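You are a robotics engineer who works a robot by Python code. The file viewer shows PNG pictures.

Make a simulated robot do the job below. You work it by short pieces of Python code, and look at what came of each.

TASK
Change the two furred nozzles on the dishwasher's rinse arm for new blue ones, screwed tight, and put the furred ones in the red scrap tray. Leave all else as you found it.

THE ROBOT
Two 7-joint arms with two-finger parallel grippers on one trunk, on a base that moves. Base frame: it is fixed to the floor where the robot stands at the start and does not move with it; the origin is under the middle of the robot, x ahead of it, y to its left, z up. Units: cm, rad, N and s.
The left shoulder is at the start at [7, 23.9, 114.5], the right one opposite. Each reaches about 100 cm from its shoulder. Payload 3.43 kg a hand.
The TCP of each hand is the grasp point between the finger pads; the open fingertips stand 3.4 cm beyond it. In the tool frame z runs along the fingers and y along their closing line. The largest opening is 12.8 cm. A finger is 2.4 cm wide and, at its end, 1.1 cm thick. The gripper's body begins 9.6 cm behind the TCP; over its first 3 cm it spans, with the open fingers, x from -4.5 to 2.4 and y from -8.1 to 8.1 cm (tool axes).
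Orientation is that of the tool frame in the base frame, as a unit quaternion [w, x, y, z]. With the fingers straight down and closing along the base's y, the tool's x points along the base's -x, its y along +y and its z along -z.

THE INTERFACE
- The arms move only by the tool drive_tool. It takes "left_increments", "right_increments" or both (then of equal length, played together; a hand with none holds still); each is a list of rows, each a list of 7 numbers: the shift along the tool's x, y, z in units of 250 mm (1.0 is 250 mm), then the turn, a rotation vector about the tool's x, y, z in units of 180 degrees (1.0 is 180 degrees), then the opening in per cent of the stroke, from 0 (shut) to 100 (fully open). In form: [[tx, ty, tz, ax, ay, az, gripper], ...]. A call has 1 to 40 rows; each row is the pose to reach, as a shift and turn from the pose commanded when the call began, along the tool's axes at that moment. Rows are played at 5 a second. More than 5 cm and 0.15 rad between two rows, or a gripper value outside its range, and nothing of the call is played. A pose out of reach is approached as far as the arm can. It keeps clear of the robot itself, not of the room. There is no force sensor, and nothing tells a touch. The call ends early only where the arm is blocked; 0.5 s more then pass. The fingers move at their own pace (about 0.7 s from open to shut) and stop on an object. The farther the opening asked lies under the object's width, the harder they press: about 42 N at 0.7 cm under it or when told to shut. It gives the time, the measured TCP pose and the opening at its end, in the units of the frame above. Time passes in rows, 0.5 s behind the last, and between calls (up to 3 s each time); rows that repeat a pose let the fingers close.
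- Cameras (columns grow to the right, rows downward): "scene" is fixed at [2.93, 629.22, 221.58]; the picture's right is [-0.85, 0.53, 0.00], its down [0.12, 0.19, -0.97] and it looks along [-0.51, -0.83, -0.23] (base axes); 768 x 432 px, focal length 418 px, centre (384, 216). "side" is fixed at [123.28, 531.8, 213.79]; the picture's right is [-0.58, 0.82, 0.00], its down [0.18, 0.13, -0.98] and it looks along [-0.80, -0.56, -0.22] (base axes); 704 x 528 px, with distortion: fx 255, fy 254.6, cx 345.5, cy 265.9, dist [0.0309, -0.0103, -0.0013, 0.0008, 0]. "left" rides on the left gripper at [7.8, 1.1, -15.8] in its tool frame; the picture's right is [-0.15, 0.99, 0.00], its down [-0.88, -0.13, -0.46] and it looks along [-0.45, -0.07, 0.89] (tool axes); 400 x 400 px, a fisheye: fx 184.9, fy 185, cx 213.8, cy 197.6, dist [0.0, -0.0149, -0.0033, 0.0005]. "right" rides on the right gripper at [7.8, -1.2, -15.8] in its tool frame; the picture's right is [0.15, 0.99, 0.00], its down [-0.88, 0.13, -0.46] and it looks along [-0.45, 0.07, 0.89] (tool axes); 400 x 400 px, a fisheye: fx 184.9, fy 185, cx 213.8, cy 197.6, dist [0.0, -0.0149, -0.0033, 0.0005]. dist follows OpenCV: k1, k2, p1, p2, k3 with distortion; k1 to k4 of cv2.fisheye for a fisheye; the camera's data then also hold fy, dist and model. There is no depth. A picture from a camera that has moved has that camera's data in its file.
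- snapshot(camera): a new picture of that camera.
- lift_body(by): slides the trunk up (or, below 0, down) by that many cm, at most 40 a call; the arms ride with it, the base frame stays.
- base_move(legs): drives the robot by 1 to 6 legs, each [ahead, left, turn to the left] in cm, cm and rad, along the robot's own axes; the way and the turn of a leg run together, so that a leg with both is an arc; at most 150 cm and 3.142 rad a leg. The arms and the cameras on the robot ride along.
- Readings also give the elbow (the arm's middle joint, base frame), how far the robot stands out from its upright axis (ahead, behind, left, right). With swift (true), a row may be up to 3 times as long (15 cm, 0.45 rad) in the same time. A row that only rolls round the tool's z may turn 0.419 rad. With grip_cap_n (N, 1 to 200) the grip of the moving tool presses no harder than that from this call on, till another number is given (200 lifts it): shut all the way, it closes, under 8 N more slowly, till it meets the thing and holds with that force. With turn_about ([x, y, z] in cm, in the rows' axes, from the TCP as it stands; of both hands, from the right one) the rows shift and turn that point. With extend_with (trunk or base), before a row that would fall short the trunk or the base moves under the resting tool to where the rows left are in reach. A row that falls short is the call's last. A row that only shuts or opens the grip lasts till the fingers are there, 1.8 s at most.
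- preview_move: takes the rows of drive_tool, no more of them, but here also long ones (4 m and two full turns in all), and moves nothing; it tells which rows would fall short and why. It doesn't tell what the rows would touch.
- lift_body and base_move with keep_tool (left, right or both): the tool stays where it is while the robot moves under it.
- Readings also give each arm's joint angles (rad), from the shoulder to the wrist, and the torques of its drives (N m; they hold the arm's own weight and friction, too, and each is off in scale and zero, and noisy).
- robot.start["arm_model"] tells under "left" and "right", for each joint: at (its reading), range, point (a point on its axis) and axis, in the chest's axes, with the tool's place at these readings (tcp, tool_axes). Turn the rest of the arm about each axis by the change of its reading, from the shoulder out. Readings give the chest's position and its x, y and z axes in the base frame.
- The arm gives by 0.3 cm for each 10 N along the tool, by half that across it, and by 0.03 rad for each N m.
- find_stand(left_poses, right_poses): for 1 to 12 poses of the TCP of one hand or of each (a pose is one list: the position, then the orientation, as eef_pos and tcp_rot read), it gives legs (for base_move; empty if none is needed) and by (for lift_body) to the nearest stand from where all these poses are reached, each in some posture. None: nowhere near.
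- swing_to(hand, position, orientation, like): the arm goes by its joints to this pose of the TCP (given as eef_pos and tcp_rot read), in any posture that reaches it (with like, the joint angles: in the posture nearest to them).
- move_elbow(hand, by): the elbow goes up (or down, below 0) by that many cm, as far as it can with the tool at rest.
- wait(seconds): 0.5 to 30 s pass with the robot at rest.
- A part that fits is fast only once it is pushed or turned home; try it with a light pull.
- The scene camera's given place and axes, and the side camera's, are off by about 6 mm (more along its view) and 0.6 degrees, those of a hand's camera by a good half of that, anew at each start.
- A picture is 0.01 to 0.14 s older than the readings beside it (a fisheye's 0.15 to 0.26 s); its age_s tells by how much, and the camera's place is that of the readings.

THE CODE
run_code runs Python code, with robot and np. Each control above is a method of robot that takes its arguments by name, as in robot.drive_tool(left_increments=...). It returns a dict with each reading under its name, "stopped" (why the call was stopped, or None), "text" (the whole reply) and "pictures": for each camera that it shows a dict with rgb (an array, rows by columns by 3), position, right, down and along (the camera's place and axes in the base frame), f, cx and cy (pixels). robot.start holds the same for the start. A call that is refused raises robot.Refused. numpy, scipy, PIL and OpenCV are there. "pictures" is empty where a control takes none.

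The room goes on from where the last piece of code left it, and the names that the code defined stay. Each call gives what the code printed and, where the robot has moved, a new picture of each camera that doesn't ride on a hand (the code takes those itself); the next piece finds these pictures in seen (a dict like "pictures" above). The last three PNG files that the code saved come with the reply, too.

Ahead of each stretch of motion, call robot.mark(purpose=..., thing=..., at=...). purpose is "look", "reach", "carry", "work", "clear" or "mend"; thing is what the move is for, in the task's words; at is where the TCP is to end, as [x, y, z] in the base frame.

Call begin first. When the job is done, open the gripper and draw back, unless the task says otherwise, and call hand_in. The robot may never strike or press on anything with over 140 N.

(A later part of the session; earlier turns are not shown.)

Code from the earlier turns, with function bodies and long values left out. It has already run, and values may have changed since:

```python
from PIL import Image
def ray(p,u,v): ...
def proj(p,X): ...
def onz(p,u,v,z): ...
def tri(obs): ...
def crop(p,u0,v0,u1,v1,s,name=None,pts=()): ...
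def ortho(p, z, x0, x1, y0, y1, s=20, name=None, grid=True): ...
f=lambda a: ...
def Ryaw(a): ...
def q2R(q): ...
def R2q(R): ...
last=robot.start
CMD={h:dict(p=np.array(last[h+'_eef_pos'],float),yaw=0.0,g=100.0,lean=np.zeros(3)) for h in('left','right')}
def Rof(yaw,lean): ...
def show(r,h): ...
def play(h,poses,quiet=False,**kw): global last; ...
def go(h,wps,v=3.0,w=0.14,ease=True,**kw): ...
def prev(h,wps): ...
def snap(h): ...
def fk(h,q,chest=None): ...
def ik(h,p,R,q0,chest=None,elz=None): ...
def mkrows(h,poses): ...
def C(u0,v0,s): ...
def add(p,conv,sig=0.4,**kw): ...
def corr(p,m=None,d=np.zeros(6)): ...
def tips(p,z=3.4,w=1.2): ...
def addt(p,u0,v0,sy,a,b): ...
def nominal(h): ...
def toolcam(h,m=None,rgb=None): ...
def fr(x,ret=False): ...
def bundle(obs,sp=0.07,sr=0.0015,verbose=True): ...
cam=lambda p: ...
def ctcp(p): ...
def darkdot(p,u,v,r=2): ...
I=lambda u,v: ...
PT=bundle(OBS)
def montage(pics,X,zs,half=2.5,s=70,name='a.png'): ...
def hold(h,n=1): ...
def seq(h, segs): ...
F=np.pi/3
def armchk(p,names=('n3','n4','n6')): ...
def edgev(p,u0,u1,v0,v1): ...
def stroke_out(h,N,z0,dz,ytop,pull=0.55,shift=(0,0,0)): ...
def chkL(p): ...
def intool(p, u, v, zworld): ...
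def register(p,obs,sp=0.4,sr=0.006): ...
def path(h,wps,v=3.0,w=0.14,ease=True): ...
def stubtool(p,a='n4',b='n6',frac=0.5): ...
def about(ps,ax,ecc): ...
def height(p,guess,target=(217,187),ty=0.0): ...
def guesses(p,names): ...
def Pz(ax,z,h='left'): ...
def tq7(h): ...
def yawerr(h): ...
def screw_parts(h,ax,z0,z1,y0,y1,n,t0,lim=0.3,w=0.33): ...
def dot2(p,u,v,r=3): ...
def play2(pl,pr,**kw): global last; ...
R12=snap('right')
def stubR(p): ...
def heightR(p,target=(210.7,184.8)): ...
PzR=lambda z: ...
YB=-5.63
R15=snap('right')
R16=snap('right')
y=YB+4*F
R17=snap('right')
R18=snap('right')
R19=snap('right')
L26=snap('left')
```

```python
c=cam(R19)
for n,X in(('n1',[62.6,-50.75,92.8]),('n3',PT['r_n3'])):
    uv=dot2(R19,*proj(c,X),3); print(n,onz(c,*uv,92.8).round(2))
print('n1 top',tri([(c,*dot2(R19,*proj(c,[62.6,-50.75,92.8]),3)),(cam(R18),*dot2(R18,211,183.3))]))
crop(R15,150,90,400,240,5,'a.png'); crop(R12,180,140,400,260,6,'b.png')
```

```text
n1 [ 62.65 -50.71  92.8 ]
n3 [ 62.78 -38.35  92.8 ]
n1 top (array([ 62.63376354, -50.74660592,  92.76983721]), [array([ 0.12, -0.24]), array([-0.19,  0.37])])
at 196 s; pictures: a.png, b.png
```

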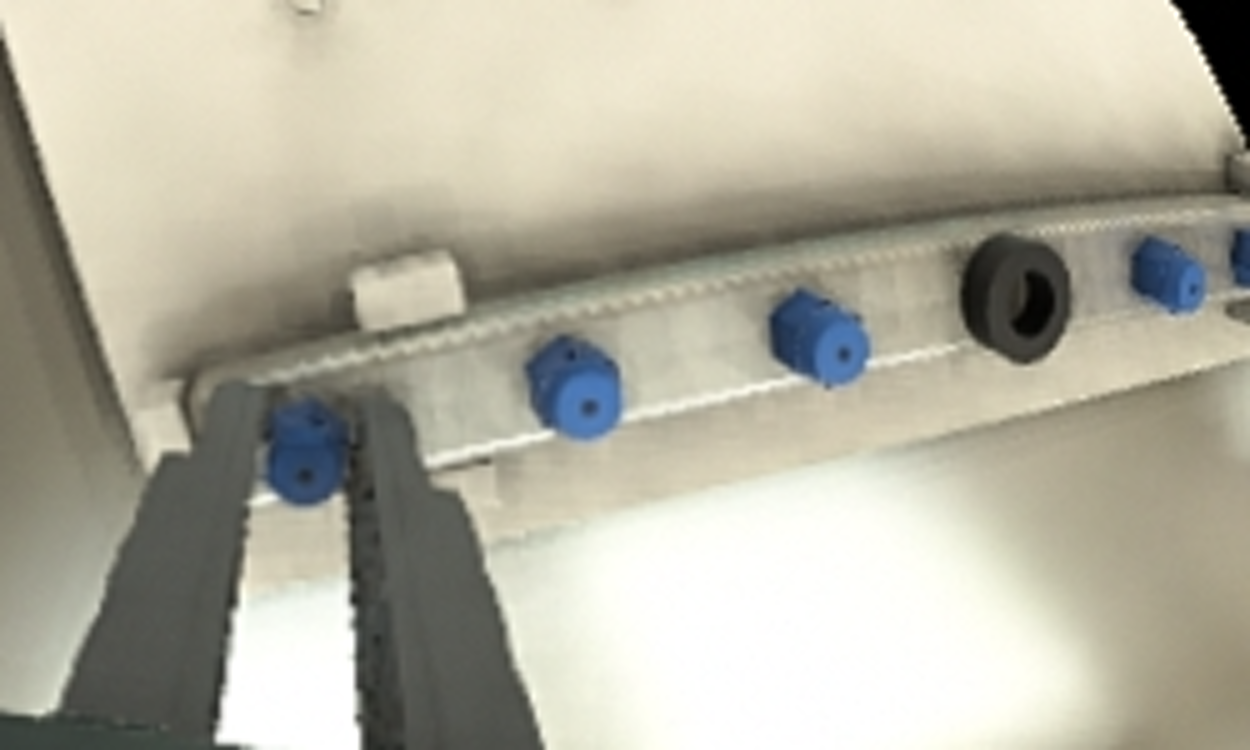

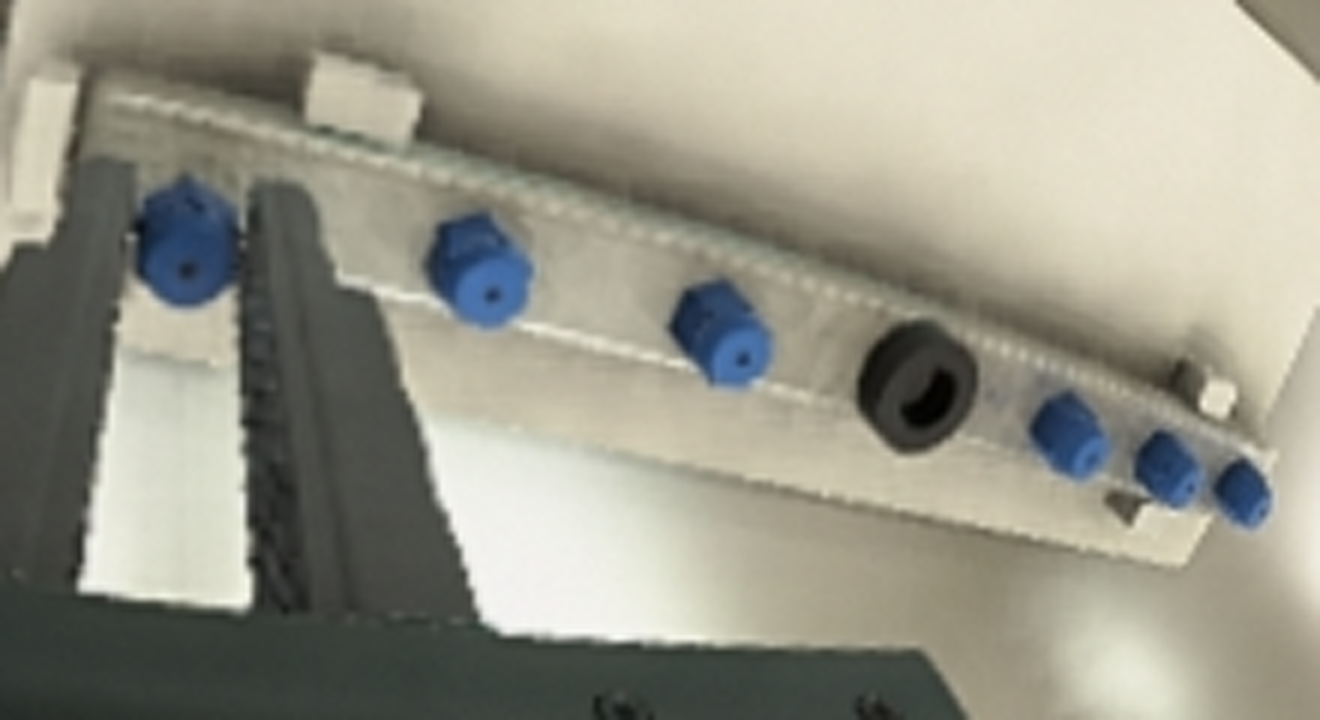

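Request:
hand_in()

```text
Handed in.
```

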